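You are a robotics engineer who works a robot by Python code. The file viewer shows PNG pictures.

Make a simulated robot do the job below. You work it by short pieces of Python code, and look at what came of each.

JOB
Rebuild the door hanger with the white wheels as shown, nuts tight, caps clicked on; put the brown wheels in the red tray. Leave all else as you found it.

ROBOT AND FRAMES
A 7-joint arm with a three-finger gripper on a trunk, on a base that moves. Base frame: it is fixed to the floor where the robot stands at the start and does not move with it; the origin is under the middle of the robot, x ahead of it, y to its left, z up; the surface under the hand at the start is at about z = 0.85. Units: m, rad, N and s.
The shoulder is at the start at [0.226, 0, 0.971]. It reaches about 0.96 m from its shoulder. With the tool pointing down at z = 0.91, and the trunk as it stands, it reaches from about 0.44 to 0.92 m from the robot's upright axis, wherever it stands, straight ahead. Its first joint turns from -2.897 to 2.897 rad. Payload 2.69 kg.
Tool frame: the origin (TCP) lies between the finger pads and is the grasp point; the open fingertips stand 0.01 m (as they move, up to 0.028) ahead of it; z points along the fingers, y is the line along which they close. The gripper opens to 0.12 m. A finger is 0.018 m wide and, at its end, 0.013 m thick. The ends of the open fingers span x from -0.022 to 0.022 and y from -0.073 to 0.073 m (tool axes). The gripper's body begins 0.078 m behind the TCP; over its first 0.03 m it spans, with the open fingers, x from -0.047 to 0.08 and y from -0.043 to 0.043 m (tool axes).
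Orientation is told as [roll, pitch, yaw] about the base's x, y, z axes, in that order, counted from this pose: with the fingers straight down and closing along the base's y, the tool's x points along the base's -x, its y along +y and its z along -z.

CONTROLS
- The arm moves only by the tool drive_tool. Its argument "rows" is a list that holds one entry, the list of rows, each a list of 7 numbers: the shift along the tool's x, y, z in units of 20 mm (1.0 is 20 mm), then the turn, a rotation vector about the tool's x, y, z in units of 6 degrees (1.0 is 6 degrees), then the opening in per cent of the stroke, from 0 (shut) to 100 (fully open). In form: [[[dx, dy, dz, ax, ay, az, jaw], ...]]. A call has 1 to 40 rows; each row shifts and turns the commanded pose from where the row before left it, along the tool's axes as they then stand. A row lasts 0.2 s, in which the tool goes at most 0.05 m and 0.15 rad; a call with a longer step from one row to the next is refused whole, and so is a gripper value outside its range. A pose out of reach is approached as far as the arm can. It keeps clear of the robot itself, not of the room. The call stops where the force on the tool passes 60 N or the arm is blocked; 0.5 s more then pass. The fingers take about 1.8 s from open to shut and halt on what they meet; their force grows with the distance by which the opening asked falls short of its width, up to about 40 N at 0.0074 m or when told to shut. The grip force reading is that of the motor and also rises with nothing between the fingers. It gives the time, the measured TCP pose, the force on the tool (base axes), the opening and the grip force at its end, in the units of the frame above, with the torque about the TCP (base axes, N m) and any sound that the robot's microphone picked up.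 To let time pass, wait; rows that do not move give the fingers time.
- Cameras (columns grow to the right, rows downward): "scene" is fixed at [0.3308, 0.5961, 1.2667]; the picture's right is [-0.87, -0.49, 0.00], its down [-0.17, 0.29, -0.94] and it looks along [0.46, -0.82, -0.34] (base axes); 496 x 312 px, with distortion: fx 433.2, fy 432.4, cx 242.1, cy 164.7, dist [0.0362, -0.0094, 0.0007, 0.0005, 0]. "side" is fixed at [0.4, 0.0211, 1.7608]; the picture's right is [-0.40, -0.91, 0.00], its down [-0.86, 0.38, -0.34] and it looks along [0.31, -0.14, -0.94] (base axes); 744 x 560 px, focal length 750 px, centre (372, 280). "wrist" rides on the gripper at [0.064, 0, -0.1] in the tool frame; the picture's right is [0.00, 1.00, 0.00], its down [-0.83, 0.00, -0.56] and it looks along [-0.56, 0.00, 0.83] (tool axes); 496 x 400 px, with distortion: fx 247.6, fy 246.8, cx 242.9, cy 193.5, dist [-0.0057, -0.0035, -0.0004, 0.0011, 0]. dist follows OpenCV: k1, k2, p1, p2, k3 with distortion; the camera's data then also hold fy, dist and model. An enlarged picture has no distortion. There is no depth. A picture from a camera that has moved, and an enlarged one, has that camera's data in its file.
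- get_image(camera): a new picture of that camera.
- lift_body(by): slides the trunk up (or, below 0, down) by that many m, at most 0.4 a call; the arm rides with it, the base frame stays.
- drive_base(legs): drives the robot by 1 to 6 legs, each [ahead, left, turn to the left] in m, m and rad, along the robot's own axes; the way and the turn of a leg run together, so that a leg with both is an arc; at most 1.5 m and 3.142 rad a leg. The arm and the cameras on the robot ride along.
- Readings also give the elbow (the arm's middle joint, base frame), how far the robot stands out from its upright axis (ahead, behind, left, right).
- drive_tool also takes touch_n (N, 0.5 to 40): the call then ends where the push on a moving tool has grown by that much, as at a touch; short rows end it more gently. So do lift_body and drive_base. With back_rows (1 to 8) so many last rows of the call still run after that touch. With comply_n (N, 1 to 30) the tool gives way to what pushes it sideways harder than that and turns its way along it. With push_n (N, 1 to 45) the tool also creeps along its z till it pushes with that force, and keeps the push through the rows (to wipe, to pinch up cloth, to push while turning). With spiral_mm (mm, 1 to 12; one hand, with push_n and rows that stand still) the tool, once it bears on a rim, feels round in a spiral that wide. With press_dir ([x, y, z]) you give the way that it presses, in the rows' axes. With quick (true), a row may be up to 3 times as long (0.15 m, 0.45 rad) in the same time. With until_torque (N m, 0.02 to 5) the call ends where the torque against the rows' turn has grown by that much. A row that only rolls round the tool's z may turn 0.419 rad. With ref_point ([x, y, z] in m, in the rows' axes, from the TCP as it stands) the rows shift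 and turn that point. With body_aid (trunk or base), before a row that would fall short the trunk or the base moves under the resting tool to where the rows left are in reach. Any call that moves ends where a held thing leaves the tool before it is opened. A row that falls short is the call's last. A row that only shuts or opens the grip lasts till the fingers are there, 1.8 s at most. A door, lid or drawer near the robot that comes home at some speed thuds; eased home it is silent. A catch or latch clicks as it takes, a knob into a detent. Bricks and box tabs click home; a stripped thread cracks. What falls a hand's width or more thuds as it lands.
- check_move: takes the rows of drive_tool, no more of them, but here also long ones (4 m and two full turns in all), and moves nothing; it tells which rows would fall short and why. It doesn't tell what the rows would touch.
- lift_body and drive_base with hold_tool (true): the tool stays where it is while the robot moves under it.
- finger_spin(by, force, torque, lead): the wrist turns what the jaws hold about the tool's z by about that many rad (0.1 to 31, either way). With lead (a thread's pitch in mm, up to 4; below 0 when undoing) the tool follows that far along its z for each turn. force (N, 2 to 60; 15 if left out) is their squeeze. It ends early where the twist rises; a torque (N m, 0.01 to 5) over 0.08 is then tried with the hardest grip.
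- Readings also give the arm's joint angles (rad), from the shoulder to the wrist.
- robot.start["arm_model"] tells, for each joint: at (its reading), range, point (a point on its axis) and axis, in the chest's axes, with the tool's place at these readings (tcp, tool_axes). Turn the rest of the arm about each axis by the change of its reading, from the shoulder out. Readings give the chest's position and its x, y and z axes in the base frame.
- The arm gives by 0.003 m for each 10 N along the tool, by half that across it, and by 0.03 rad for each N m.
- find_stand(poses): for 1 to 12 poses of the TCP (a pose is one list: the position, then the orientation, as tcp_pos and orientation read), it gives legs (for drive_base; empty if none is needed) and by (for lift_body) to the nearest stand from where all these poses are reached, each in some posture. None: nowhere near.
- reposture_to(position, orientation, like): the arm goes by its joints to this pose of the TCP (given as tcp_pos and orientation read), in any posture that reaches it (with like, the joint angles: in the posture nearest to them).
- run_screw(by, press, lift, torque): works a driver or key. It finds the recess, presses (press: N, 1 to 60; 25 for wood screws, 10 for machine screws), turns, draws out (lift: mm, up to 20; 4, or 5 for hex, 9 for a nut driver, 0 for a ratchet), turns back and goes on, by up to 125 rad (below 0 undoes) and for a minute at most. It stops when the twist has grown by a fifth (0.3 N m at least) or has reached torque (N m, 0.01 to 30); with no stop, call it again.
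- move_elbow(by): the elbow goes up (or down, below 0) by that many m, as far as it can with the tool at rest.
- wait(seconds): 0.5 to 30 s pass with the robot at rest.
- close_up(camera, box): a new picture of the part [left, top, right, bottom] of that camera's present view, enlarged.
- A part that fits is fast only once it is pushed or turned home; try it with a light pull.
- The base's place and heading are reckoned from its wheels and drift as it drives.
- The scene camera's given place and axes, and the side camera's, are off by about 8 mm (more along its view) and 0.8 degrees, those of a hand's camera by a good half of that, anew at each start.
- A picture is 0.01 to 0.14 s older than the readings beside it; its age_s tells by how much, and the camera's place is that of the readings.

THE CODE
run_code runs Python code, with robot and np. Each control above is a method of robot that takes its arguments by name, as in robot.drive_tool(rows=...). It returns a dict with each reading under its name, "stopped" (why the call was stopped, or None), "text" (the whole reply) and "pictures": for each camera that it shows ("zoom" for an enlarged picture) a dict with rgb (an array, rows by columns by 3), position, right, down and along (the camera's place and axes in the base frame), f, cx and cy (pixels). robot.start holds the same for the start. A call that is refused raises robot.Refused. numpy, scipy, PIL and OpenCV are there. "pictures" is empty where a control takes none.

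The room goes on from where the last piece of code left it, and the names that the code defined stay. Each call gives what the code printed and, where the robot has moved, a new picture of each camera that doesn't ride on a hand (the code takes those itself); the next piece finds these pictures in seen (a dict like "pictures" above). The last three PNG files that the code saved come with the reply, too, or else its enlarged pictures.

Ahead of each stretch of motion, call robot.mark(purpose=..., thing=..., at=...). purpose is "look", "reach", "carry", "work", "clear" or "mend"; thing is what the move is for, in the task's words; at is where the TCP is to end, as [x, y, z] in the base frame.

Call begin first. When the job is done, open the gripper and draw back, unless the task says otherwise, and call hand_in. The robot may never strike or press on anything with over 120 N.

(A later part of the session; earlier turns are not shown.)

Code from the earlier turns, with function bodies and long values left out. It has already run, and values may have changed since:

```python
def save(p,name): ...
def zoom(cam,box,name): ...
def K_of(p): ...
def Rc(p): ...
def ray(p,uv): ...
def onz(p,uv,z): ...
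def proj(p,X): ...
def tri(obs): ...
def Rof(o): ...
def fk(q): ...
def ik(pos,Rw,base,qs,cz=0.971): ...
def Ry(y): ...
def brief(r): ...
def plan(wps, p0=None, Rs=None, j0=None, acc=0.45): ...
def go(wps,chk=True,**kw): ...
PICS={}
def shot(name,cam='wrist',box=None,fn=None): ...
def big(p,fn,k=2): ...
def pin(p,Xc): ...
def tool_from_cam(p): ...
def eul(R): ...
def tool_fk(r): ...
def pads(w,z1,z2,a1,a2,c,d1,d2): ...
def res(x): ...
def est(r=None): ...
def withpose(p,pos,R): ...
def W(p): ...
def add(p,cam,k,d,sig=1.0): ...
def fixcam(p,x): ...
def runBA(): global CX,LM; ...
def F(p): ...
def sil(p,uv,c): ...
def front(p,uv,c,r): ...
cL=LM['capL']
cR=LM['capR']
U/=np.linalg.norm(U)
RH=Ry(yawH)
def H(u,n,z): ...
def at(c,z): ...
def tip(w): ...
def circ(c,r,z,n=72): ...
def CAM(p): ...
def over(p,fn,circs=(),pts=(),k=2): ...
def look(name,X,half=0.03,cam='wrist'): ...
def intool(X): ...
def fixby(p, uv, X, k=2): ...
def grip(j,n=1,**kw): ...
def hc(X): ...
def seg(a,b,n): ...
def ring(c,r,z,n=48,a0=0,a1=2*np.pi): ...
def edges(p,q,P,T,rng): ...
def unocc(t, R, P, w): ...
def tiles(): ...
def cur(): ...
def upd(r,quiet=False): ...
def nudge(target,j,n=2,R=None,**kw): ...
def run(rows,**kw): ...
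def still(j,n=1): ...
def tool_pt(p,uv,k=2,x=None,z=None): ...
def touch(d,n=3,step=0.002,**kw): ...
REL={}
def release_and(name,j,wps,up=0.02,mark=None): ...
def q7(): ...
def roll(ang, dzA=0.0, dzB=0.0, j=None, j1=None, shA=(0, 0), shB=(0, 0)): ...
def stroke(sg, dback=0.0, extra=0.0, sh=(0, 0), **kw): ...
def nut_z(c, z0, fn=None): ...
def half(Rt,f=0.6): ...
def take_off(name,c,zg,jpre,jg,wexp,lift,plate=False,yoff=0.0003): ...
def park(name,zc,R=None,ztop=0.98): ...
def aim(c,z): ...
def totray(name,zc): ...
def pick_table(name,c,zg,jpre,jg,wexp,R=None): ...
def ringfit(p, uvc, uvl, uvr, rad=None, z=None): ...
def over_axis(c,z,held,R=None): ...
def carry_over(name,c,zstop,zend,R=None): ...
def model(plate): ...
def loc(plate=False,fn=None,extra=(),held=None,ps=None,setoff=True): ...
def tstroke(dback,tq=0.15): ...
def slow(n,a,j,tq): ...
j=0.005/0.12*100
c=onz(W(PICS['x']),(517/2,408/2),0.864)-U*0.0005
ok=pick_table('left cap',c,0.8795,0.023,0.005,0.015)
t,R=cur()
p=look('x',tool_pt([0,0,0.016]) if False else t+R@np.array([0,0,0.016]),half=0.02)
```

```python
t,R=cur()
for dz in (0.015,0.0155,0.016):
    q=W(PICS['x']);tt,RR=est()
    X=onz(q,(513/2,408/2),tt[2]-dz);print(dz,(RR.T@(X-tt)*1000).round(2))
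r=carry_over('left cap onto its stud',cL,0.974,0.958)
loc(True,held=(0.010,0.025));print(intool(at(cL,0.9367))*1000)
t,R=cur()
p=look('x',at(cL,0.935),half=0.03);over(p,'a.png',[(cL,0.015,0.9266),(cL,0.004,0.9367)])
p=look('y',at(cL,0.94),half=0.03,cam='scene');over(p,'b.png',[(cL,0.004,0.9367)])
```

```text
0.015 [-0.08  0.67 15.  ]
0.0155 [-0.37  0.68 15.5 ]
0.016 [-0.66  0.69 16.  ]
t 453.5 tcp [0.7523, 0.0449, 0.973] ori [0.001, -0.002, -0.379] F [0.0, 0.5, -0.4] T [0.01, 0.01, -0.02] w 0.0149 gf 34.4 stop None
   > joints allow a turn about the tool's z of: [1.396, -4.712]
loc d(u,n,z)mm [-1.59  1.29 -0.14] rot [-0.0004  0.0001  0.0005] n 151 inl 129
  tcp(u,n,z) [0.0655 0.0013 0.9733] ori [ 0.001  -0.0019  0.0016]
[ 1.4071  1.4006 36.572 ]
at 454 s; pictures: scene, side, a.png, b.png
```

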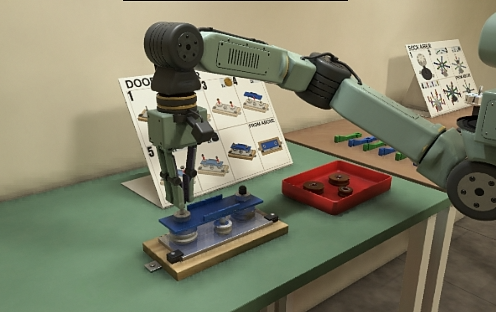

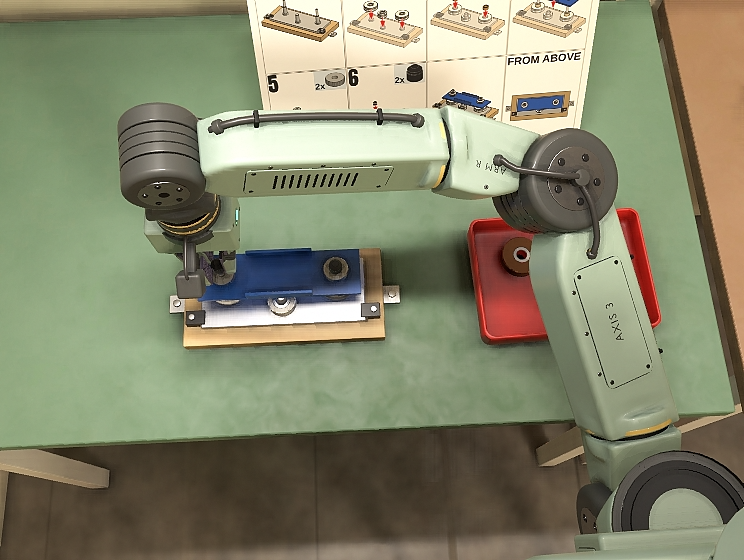

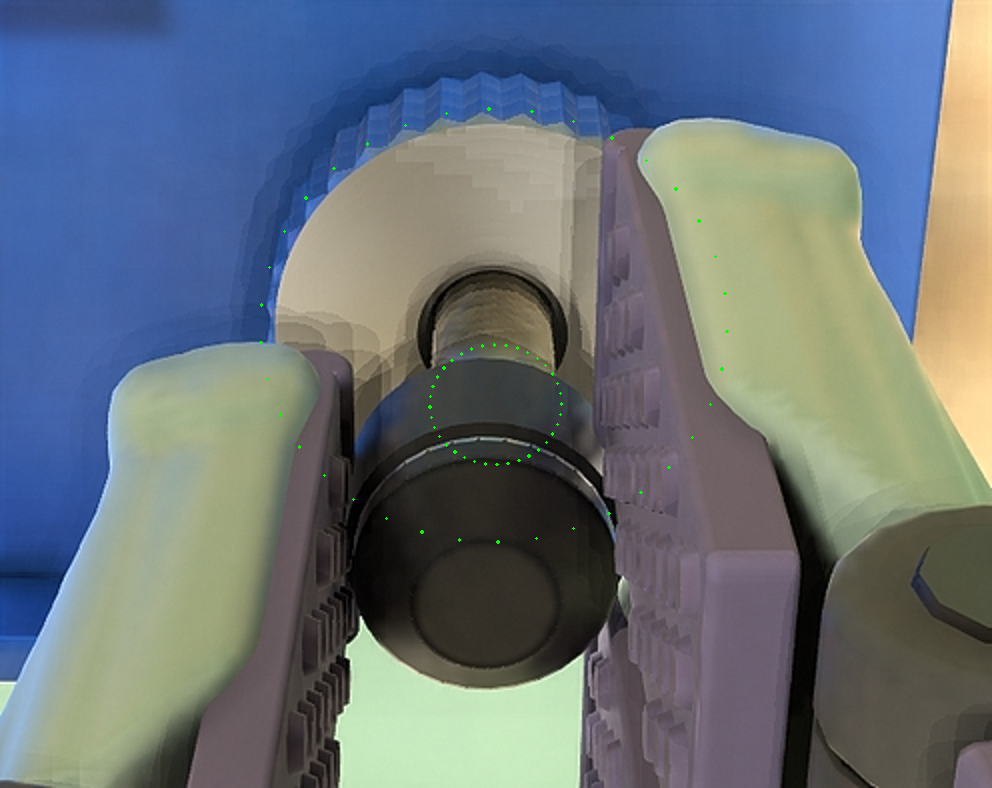

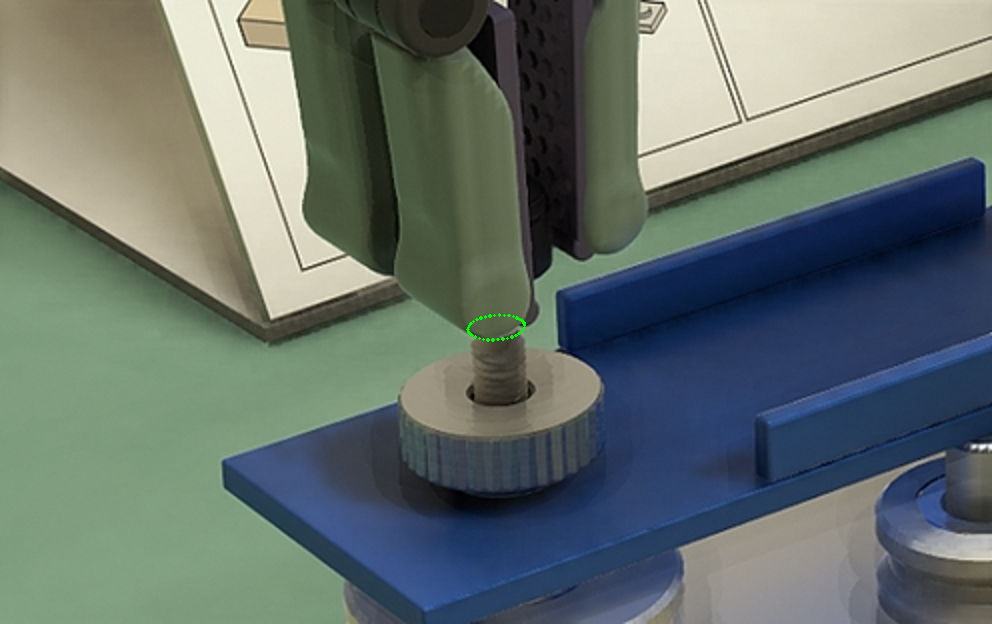

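```python
j=0.005/0.12*100
d=np.array([0.0018,0.0007,0.004])/0.02
r=run([[*(d/2),0,0,0,j]]*2)
loc(True,held=(0.010,0.025));print(intool(at(cL,0.9367))*1000)
p=look('x',at(cL,0.935),half=0.03);over(p,'a.png',[(cL,0.004,0.9266),(cL,0.004,0.9367)])
```

```text
t 454.3 tcp [0.7506, 0.0469, 0.9699] ori [0.001, -0.002, -0.379] F [0.1, -0.3, 0.7] T [0.0, 0.0, 0.01] w 0.0149 gf 34.5 stop None
   > joints allow a turn about the tool's z of: [1.396, -4.712]
loc d(u,n,z)mm [-1.94  1.63 -0.73] rot [-0.0004  0.      0.0002] n 153 inl 126
  tcp(u,n,z) [ 0.0665 -0.0012  0.9687] ori [ 0.0011 -0.0012  0.0015]
[-1.1588  0.4265 31.9932]
at 454 s; pictures: scene, side, a.png
```

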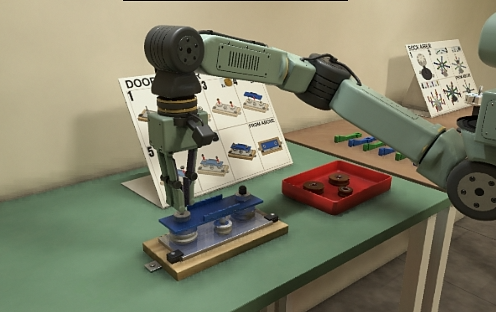

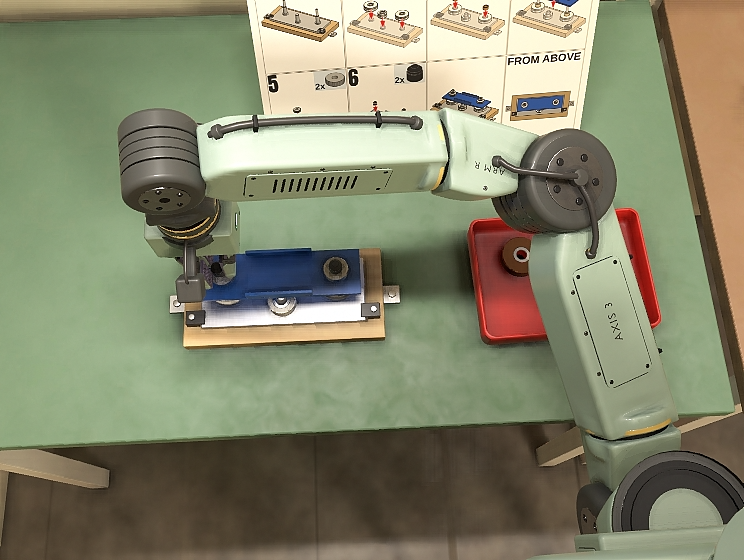

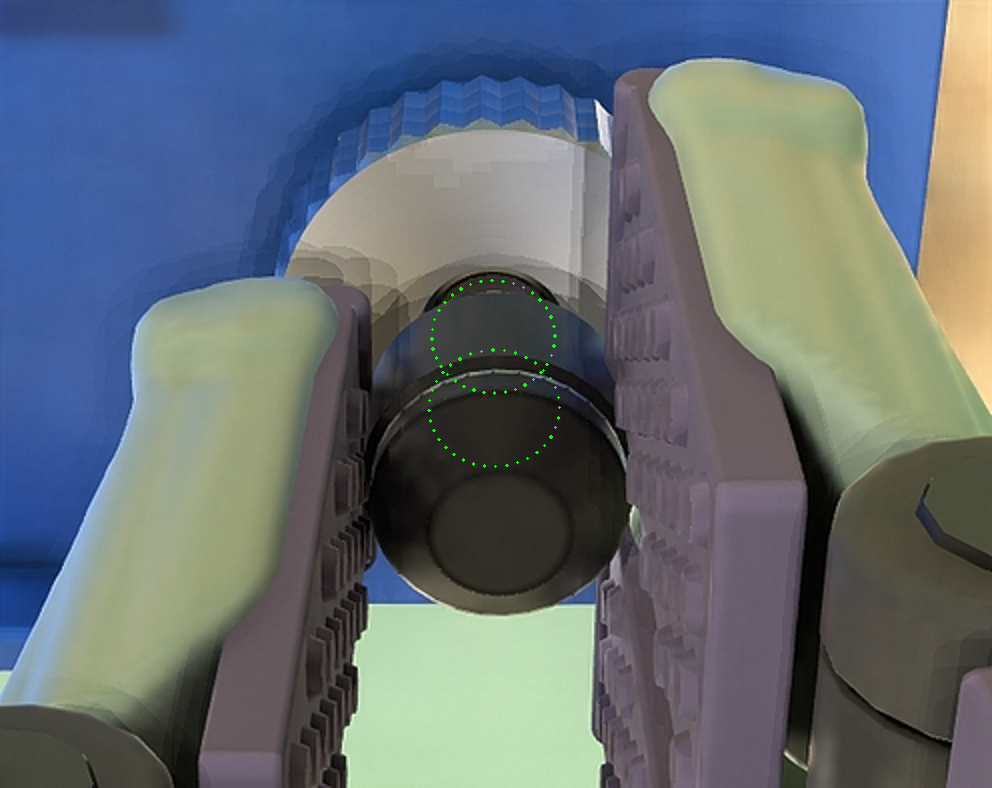

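```python
robot.mark(purpose='work',thing='left cap (press on)',at=at(cL,0.957).tolist())
rows=[[-0.0005/0.02,-0.0002/0.02,0.001/0.02,0,0,0,j]]+[[0,0,0.002/0.02,0,0,0,j]]*8
r=run(rows,touch_n=16)
print(r['text'][:600])
loc(True,held=(0.010,0.025),setoff=False)
p=look('y',at(cL,0.935),half=0.03,cam='scene');over(p,'b.png',[(cL,0.00775,0.9277)])
p=look('x',at(cL,0.935),half=0.03);over(p,'a.png',[(cL,0.0039,0.9418),(cL,0.00775,0.9277)])
```

```text
t 456.6 tcp [0.7502, 0.0454, 0.964] ori [0.003, -0.005, -0.378] F [0.2, 0.5, 3.6] T [0.03, -0.05, -0.01] w 0.0149 gf 34.7 stop stopped in row 9: the force on the tool changed by as much as was asked; the commanded pose now lies on the row's line, as far along as the tool got
   > joints allow a turn about the tool's z of: [1.396, -4.712]
   > stopped in row 9: the force on the tool changed by as much as was asked; the commanded pose now lies on the row's line, as far along as the tool got
time_s: 456.6
tcp_pos: [0.7502, 0.0454, 0.964]
orientation: [0.003, -0.005, -0.378]
contact_force: [0.2, 0.5, 3.6]
ft_torque: [0.03, -0.05, -0.01]
width: 0.0149
gripper_force: 34.7
joint angles: [-0.148, 1.962, -1.395, 1.456, 1.943, -1.775, 1.696]
elbow: [0.6298, -0.2854, 1.1125]
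joints allow a turn about the tool's z of: [1.396, -4.712]
trunk travel left (down, up): [-0.547, 0.066]
robot x, y, heading: [0.0888, -0.1692, -0.355]
stands out: [0.625, 0.306, 0.477, 0.306]
chest position: [0.2047, -0.2141, 0.9696]
chest axes: [[0.9355, -0.3533, 0.0002], [0.3533, 0.9355, 0.0001], [-0.0002, -0.0001,
loc d(u,n,z)mm [-0.89  0.83 -0.28] rot [-0.0004  0.0002  0.    ] n 151 inl 131
  tcp(u,n,z) [ 0.0665 -0.0017  0.9635] ori [ 0.0022 -0.0047  0.0005]
at 457 s; pictures: scene, side, b.png, a.png
```

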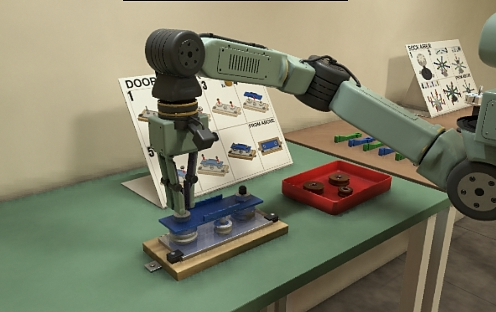

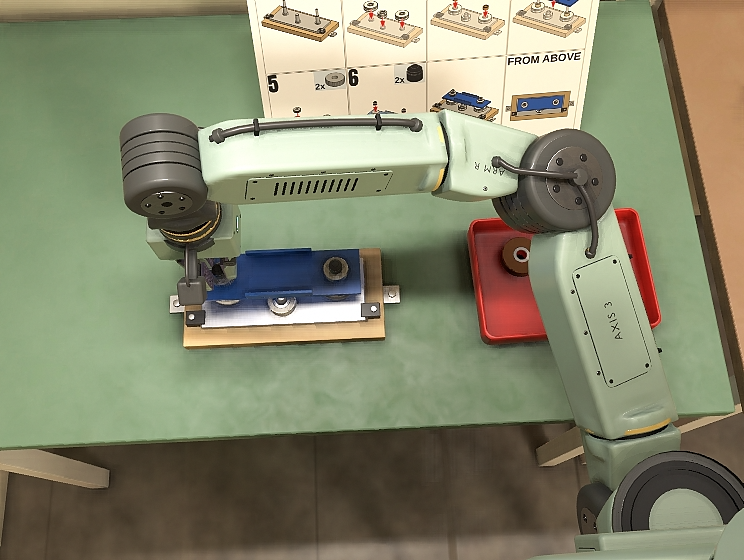

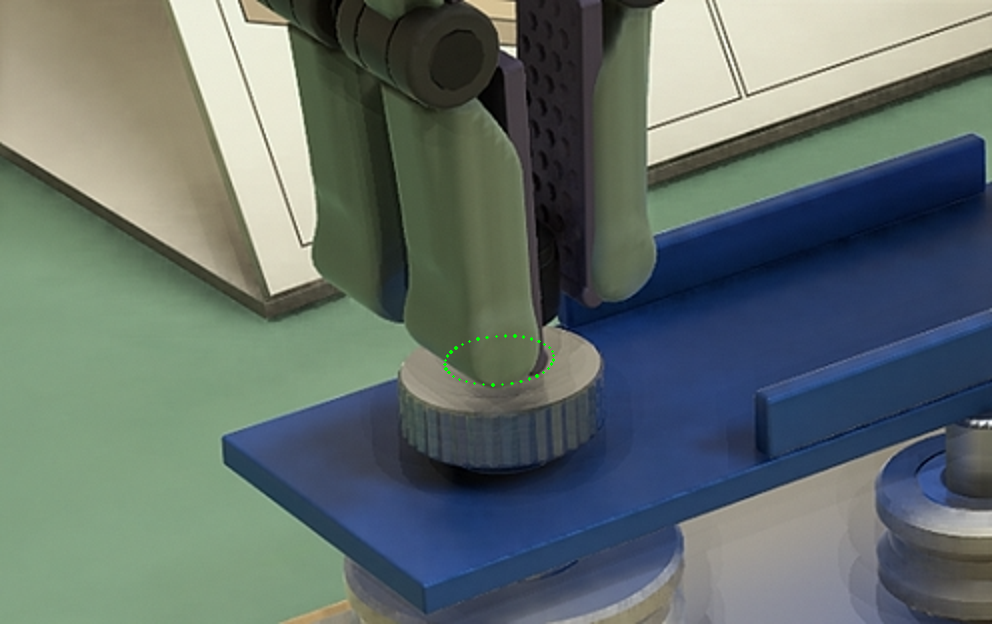

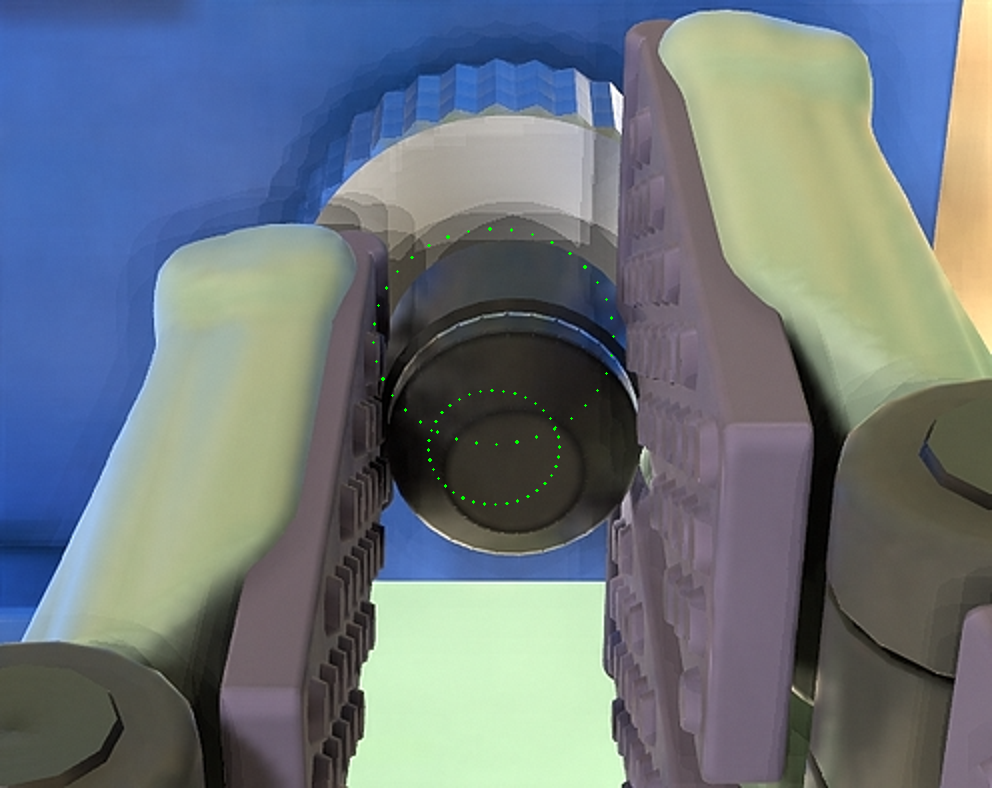

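```python
x=loc(True,held=(0.010,0.025))
tt,RR=est();q=W(PICS['x'])
for dz in (0.015,0.0155,0.016):
    X=onz(W(dict(PICS['x'],tcp=tt,Rt=RR)),(514/2,471/2),tt[2]-dz);print(dz,(RR.T@(X-tt)*1000).round(2))
print('stud top in tool',intool(at(cL,0.9367))*1000)
t,R=cur()
cap=t+R@np.array([-0.0004,0.0007,0.0295])
print('cap bottom',hc(cap),'stud',hc(at(cL,0.9367)))
p=look('y',at(cL,0.935),half=0.015,cam='scene');over(p,'b.png',[(cap,0.00775,cap[2]),(cL,0.004,0.9367)])
p=look('z',at(cL,0.935),half=0.015,cam='side');over(p,'c.png',[(cap,0.00775,cap[2])])
p=look('x',at(cL,0.935),half=0.02);over(p,'a.png',[(cL,0.0141,0.9266),(cap,0.00775,cap[2])])
```

```text
loc d(u,n,z)mm [-0.89  0.83 -0.28] rot [-0.0004  0.0002  0.    ] n 151 inl 131
  tcp(u,n,z) [ 0.0665 -0.0017  0.9635] ori [ 0.0022 -0.0047  0.0005]
0.015 [ 0.12  0.66 15.  ]
0.0155 [-0.17  0.66 15.5 ]
0.016 [-0.46  0.67 16.  ]
stud top in tool [-1.5473  0.4191 26.8185]
cap bottom [ 0.0672 -0.0011  0.934 ] stud [0.0669 0.     0.9367]
at 457 s; pictures: b.png, c.png, a.png
```

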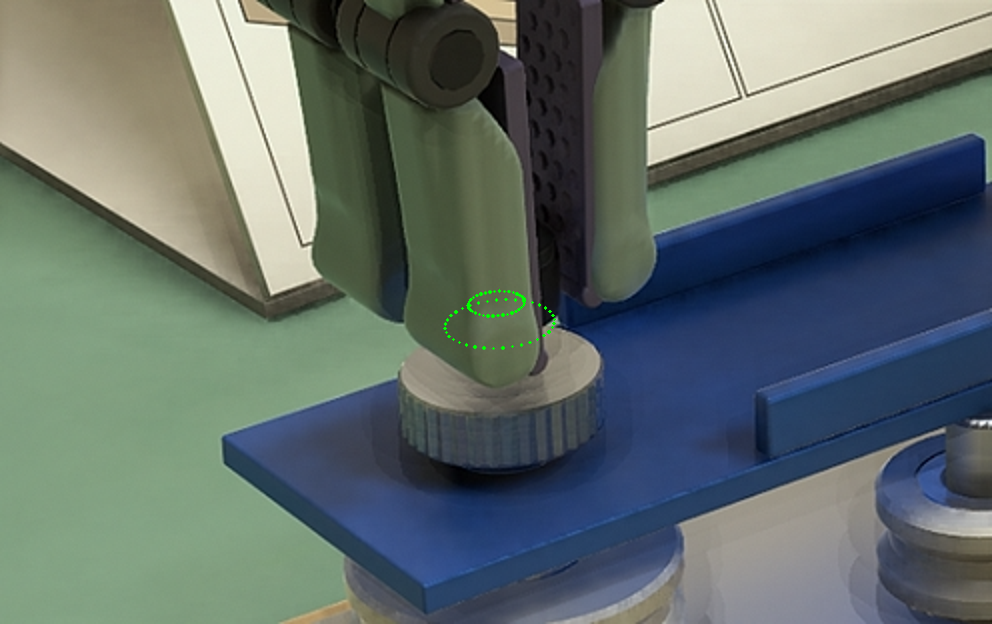

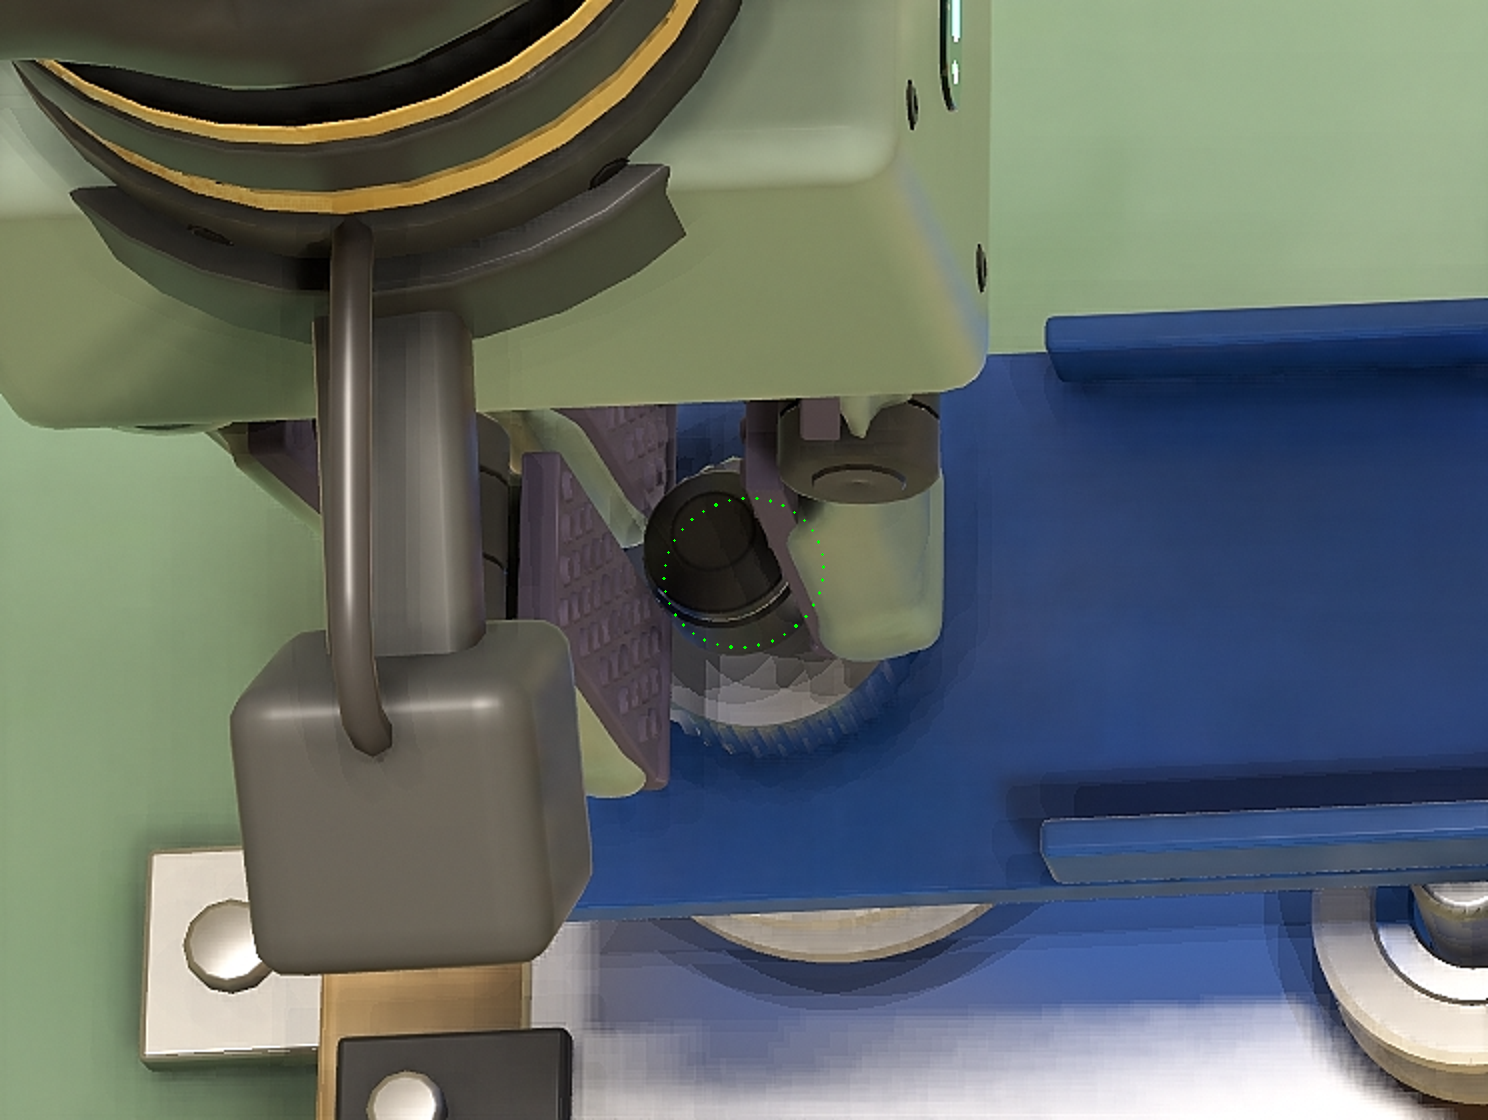

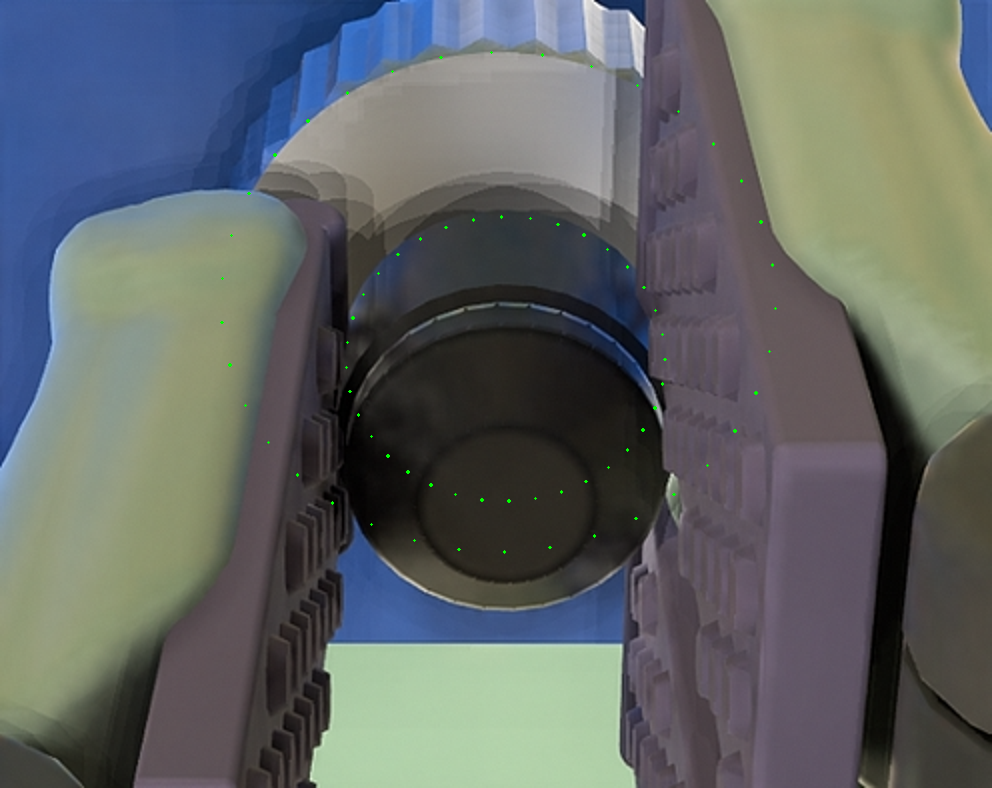

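```python
robot.mark(purpose='work',thing='left cap (centre it on the stud)',at=at(cL,0.964).tolist())
r=run([[-0.0003/0.02,0,-0.0012/0.02,0,0,0,j],[-0.0013/0.02,-0.0002/0.02,0,0,0,0,j]])
x=loc(True,held=(0.010,0.025))
print('stud top in tool',intool(at(cL,0.9367))*1000)
t,R=cur();cap=t+R@np.array([-0.0002,0.0007,0.0285])
p=look('x',at(cL,0.935),half=0.02);over(p,'a.png',[(cL,0.0141,0.9266),(cap,0.00775,cap[2])])
```

```text
t 457.2 tcp [0.7503, 0.0453, 0.9643] ori [0.004, -0.003, -0.379] F [-0.1, 0.7, 3.5] T [0.01, 0.0, 0.03] w 0.0149 gf 34.4 stop None
   > joints allow a turn about the tool's z of: [1.396, -4.712]
loc d(u,n,z)mm [-1.54  1.59 -0.21] rot [-0.0005  0.0001  0.0006] n 151 inl 129
  tcp(u,n,z) [ 0.0652 -0.0004  0.9638] ori [ 0.0024 -0.0023  0.001 ]
stud top in tool [-0.3877  1.6828 27.0636]
at 457 s; pictures: scene, side, a.png
```

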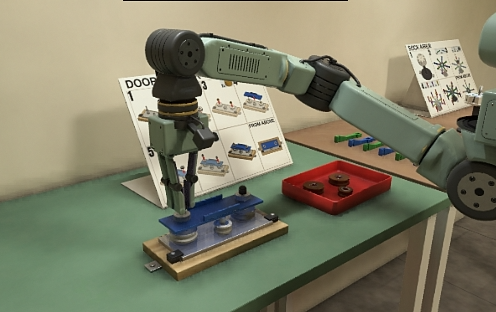

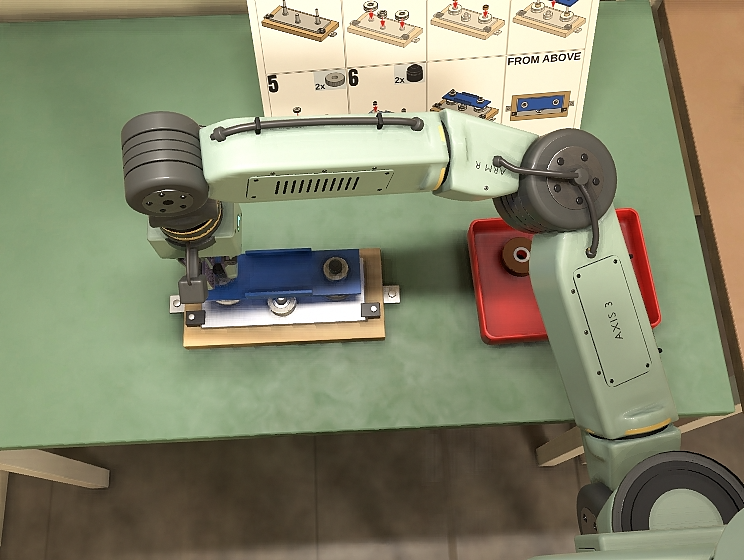

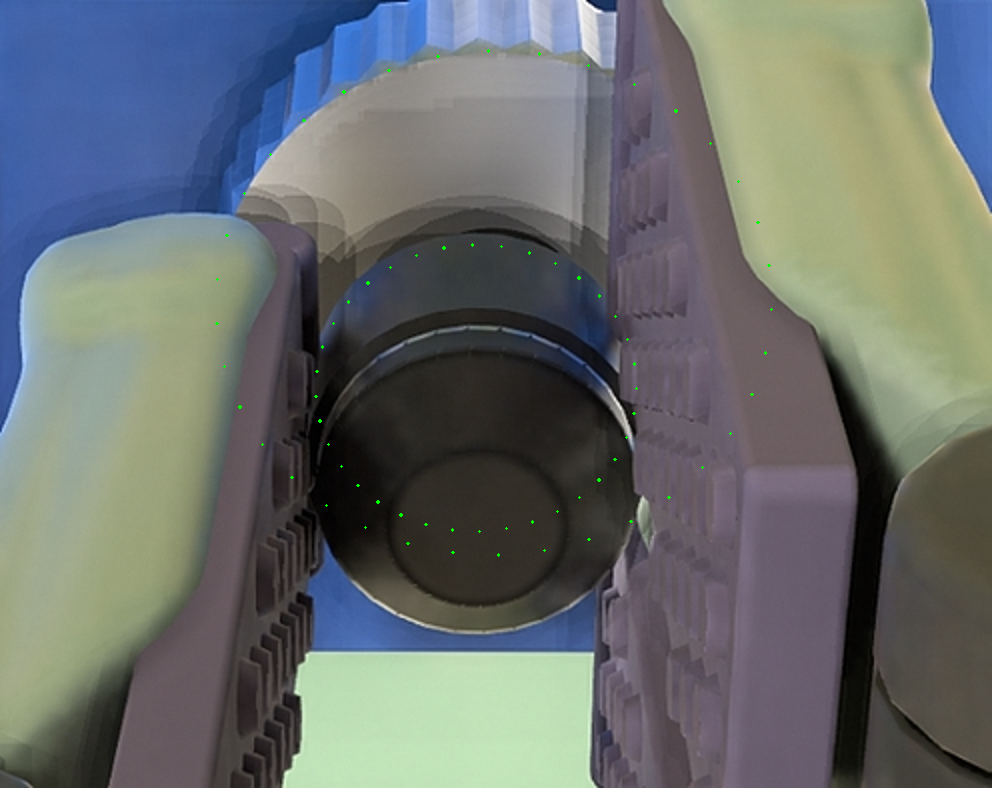

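```python
r=run([[-0.0007/0.02,0.0009/0.02,0,0,0,0,j]])
x=loc(True,held=(0.010,0.025))
print('stud top in tool',intool(at(cL,0.9367))*1000)
t,R=cur();cap=t+R@np.array([0.0004,0.0007,0.0285])
p=look('x',at(cL,0.935),half=0.02);over(p,'a.png',[(cL,0.0141,0.9266),(cap,0.00775,cap[2]),(cap,0.0039,cap[2]+0.014)])
```

```text
t 457.7 tcp [0.7514, 0.045, 0.9624] ori [-0.001, -0.001, -0.38] F [-0.3, -0.5, 0.1] T [0.02, 0.02, 0.01] w 0.0149 gf 33.9 stop None
   > joints allow a turn about the tool's z of: [1.396, -4.712]
loc d(u,n,z)mm [-1.38  1.73 -0.24] rot [-0.0005  0.      0.0003] n 152 inl 133
  tcp(u,n,z) [0.0659 0.0007 0.9623] ori [-0.0008 -0.0015  0.0002]
stud top in tool [ 0.7342  1.0919 25.6339]
at 458 s; pictures: scene, side, a.png
```

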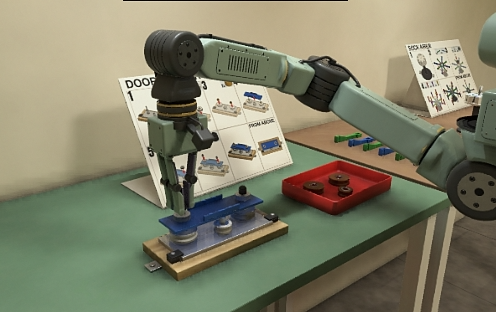

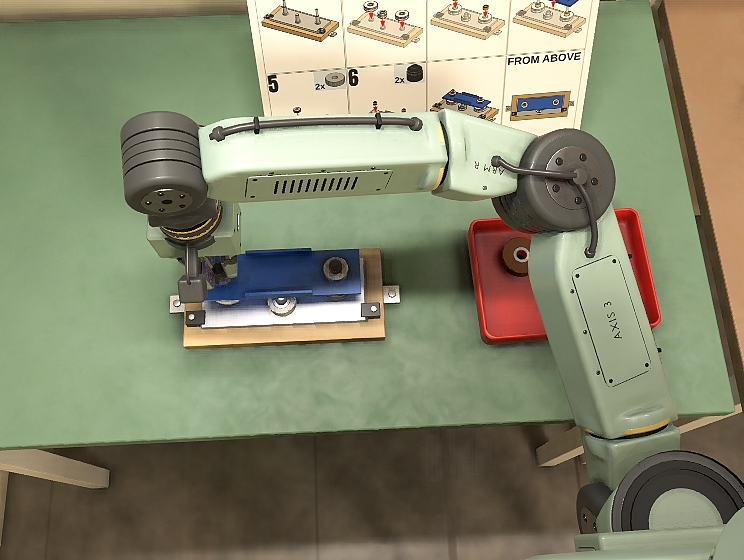

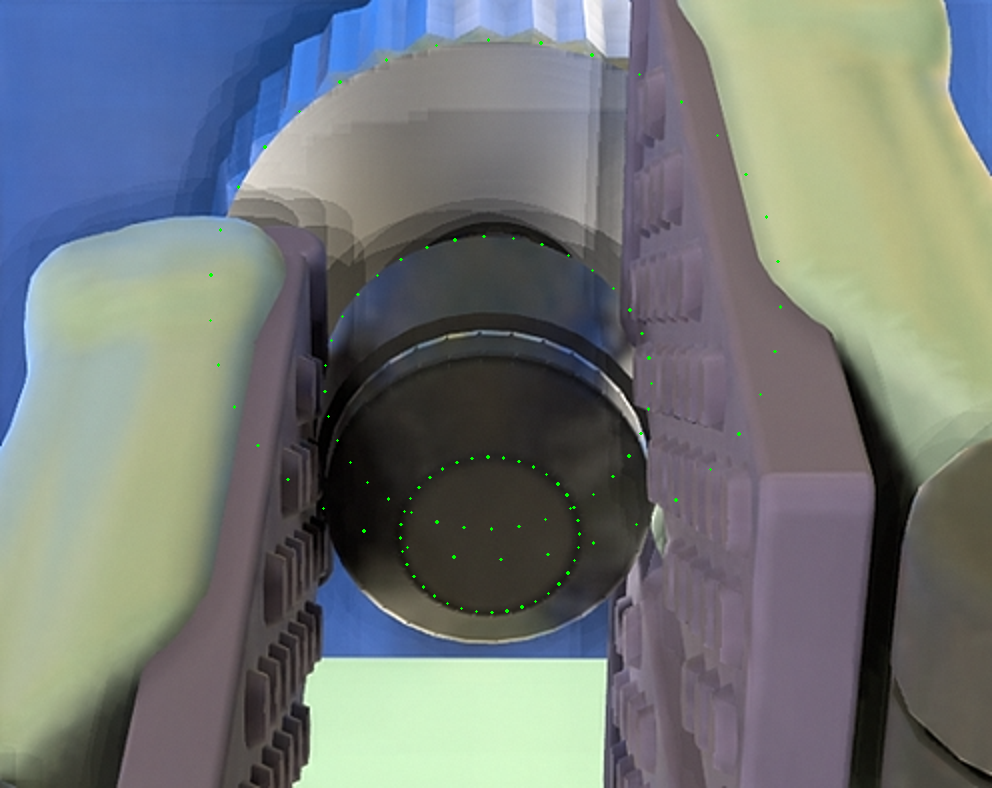

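```python
robot.mark(purpose='work',thing='left cap (press on)',at=at(cL,0.9563).tolist())
r=run([[0,0,0.002/0.02,0,0,0,j]]*6,touch_n=18)
print(r['text'][:400])
x=loc(True,held=(0.010,0.025))
p=look('x',at(cL,0.935),half=0.02);over(p,'a.png',[(cL,0.0141,0.9266),(cL,0.00775,0.9277),(cL,0.0039,0.9418)])
```

```text
t 459.1 tcp [0.7521, 0.0448, 0.9555] ori [0.003, -0.005, -0.378] F [0.8, -0.8, 8.2] T [0.0, 0.0, -0.02] w 0.0149 gf 34.7 stop None
   > joints allow a turn about the tool's z of: [1.396, -4.712]
time_s: 459.1
tcp_pos: [0.7521, 0.0448, 0.9555]
orientation: [0.003, -0.005, -0.378]
contact_force: [0.8, -0.8, 8.2]
ft_torque: [0.0, 0.0, -0.02]
width: 0.0149
gripper_force: 34.7
joint angles: [-0.147, 1.948, -1.4, 1.464, 1.929, -1.766, 1.696]
elbow: [0.6305, -0.2819, 1.1075]
joints allow a turn about the tool's z of: [1.396, -4.712]
trunk travel left (down, up): [-0.547, 0.066]
robot x, y, headi
loc d(u,n,z)mm [-1.15  1.42 -0.26] rot [-0.0005  0.0002 -0.0001] n 135 inl 121
  tcp(u,n,z) [0.0667 0.0008 0.9555] ori [ 0.0028 -0.0055  0.0012]
at 459 s; pictures: scene, side, a.png
```

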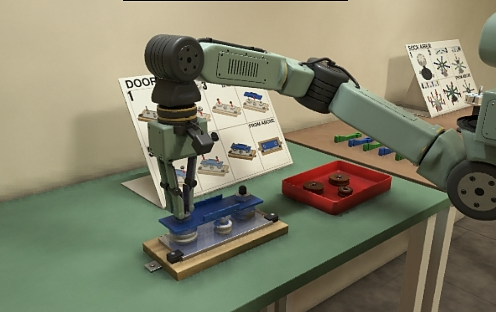

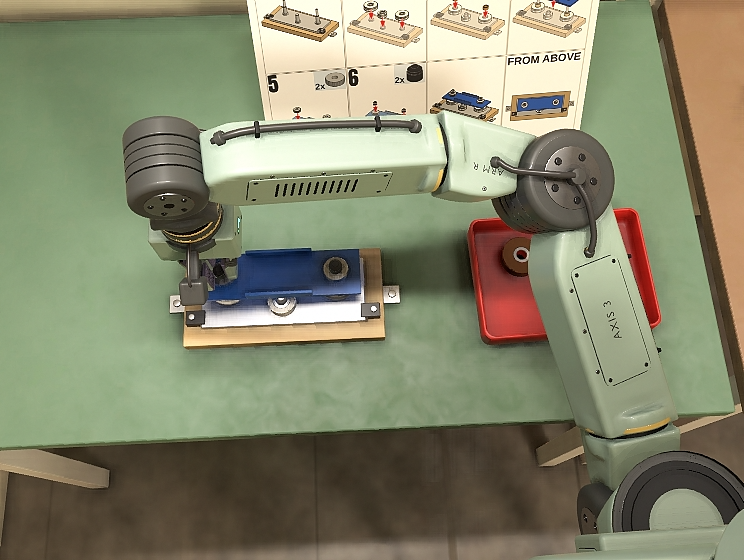

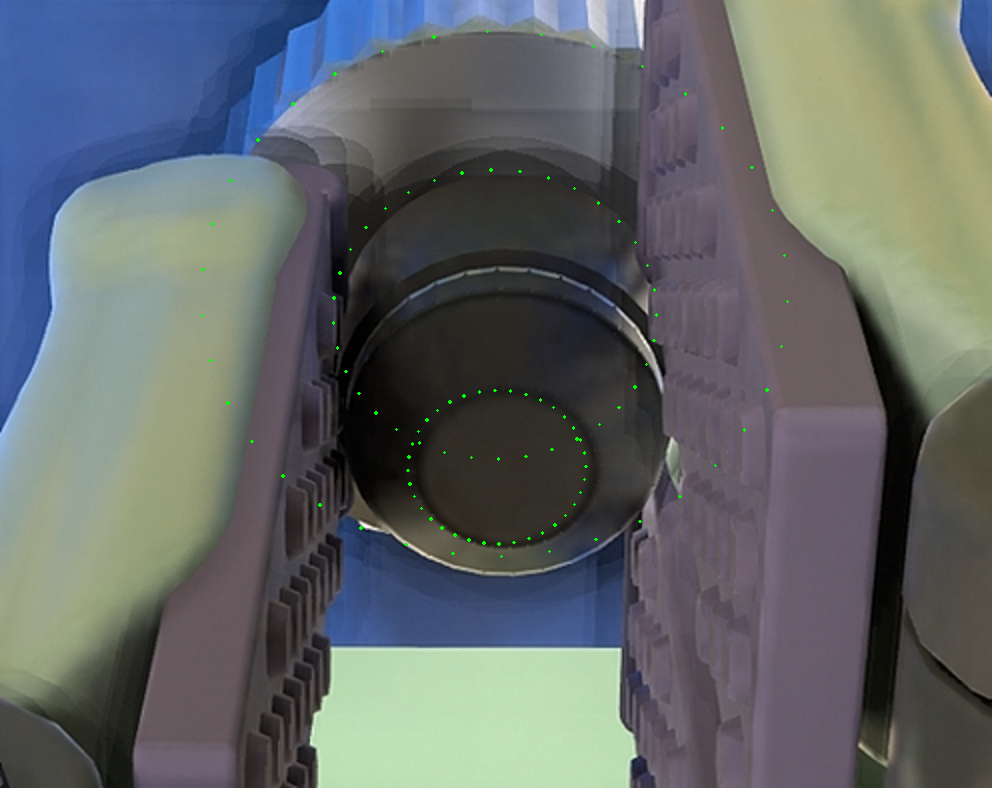

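```python
print(r['text'][400:]); print([k for k in r.keys()])
p=look('y',at(cL,0.93),half=0.015,cam='scene');over(p,'b.png',[(cL,0.00775,0.9277)])
```

```text
ng: [0.0888, -0.1692, -0.355]
stands out: [0.627, 0.306, 0.477, 0.306]
chest position: [0.2046, -0.2143, 0.9699]
chest axes: [[0.9355, -0.3533, 0.0004], [0.3533, 0.9355, 0.0004], [-0.0005, -0.0002, 1.0]]
['stopped', 'text', 'time_s', 'tcp_pos', 'orientation', 'contact_force', 'ft_torque', 'width', 'gripper_force', 'joint angles', 'elbow', "joints allow a turn about the tool's z of", 'trunk travel left (down, up)', 'robot x, y, heading', 'stands out', 'chest position', 'chest axes', 'pictures']
at 459 s; pictures: b.png
```

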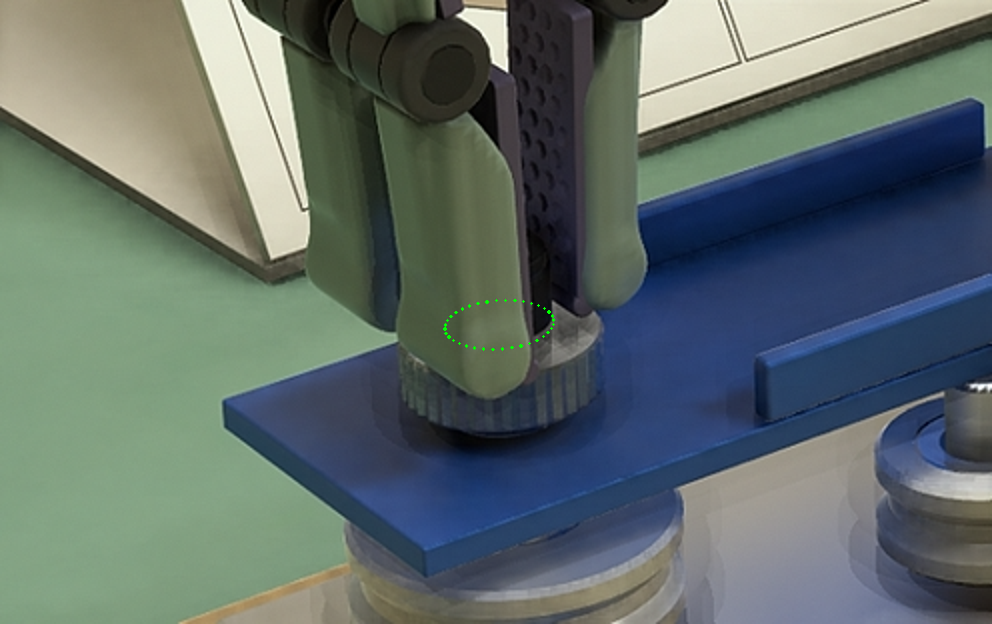

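```python
r=run([[0,0,0.0015/0.02,0,0,0,j]]*3,touch_n=12)
print(r['text'][:300])
x=loc(True,held=(0.010,0.025))
p=look('x',at(cL,0.935),half=0.02);over(p,'a.png',[(cL,0.0141,0.9266),(cL,0.00775,0.9277),(cL,0.0039,0.9418)])
```

```text
t 460.0 tcp [0.7508, 0.0449, 0.9545] ori [0.004, -0.007, -0.38] F [4.3, -2.7, 18.2] T [-0.02, -0.05, 0.03] w 0.0149 gf 34.7 stop None
   > joints allow a turn about the tool's z of: [1.396, -4.712]
   > heard: snap
time_s: 460.0
tcp_pos: [0.7508, 0.0449, 0.9545]
orientation: [0.004, -0.007, -0.38]
contact_force: [4.3, -2.7, 18.2]
ft_torque: [-0.02, -0.05, 0.03]
width: 0.0149
gripper_force: 34.7
joint angles: [-0.147, 1.944, -1.4, 1.466, 1.925, -1.766, 1.698]
elbow: [0.6303, -0.2843, 1.1067]
joints allow a turn
loc d(u,n,z)mm [-2.19  2.02  0.07] rot [-0.0006  0.0003 -0.    ] n 135 inl 117
  tcp(u,n,z) [0.0661 0.0007 0.9548] ori [ 0.0031 -0.0069 -0.0002]
at 460 s; pictures: scene, side, a.png
```

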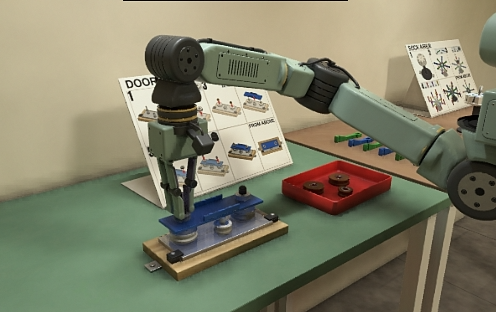

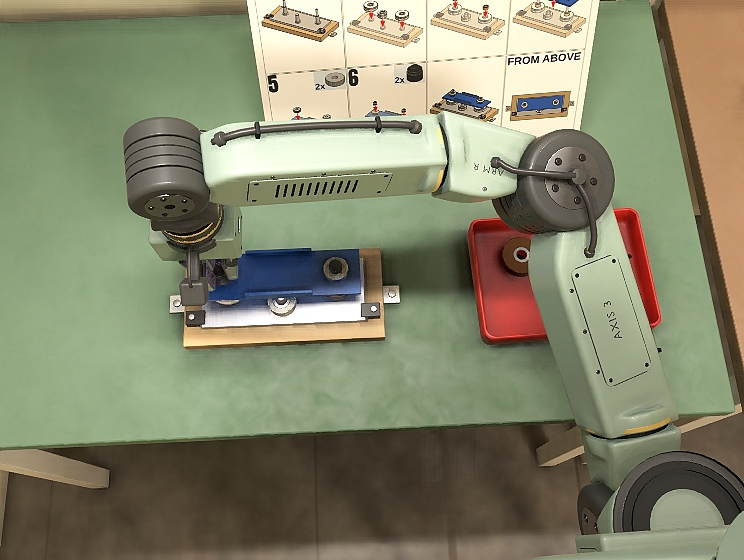

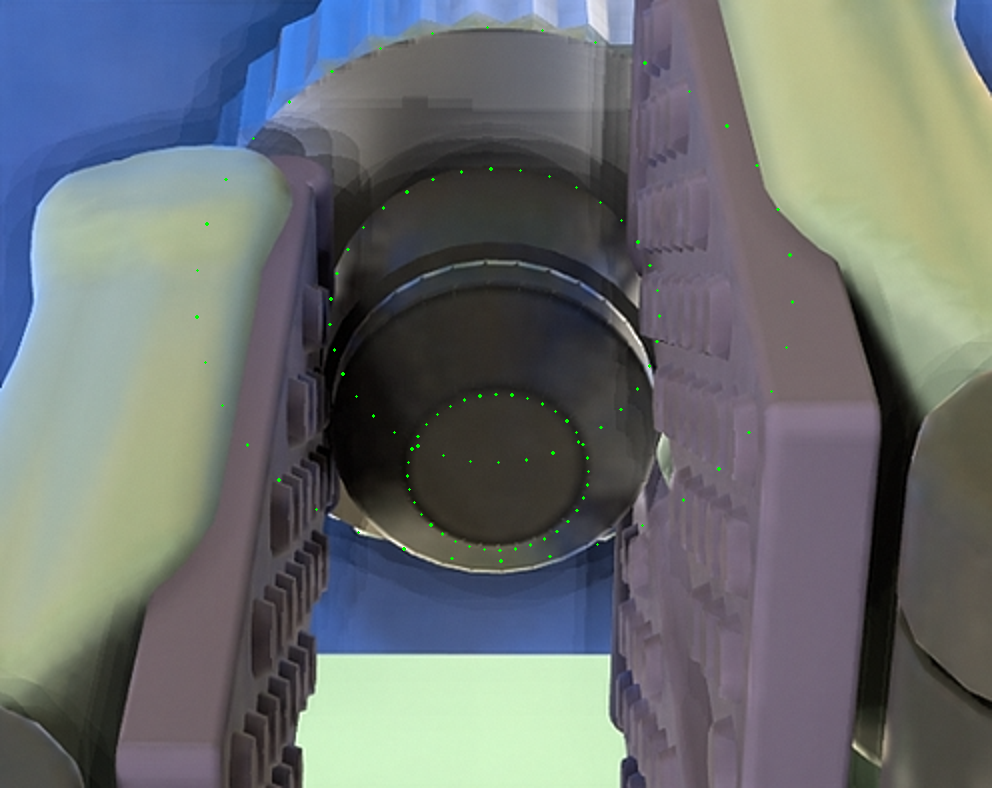

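```python
robot.mark(purpose='work',thing='left cap (light pull check)',at=at(cL,0.956).tolist())
r=run([[0,0,-0.003/0.02,0,0,0,j]]*2+[[0,0,-0.0015/0.02,0,0,0,j]]*2+[[0,0,-0.001/0.02,0,0,0,j]]*2+still(0.005,2),touch_n=21)
x=loc(True,held=(0.010,0.025))
p=look('x',at(cL,0.935),half=0.02);over(p,'a.png',[(cL,0.0141,0.9266),(cL,0.00775,0.9277),(cL,0.0039,0.9418)])
```

```text
t 461.9 tcp [0.7521, 0.0465, 0.9601] ori [0.001, -0.004, -0.379] F [-0.8, -1.8, 0.4] T [-0.07, 0.0, 0.0] w 0.0149 gf 34.7 stop None
   > mean force: [-0.66, -1.87, -0.51]
   > joints allow a turn about the tool's z of: [1.396, -4.712]
   > heard: pop
loc d(u,n,z)mm [-2.66  1.35 -1.2 ] rot [-0.0005  0.0003  0.0002] n 140 inl 124
  tcp(u,n,z) [0.067  0.0007 0.959 ] ori [ 0.0006 -0.0021  0.0011]
at 462 s; pictures: scene, side, a.png
```

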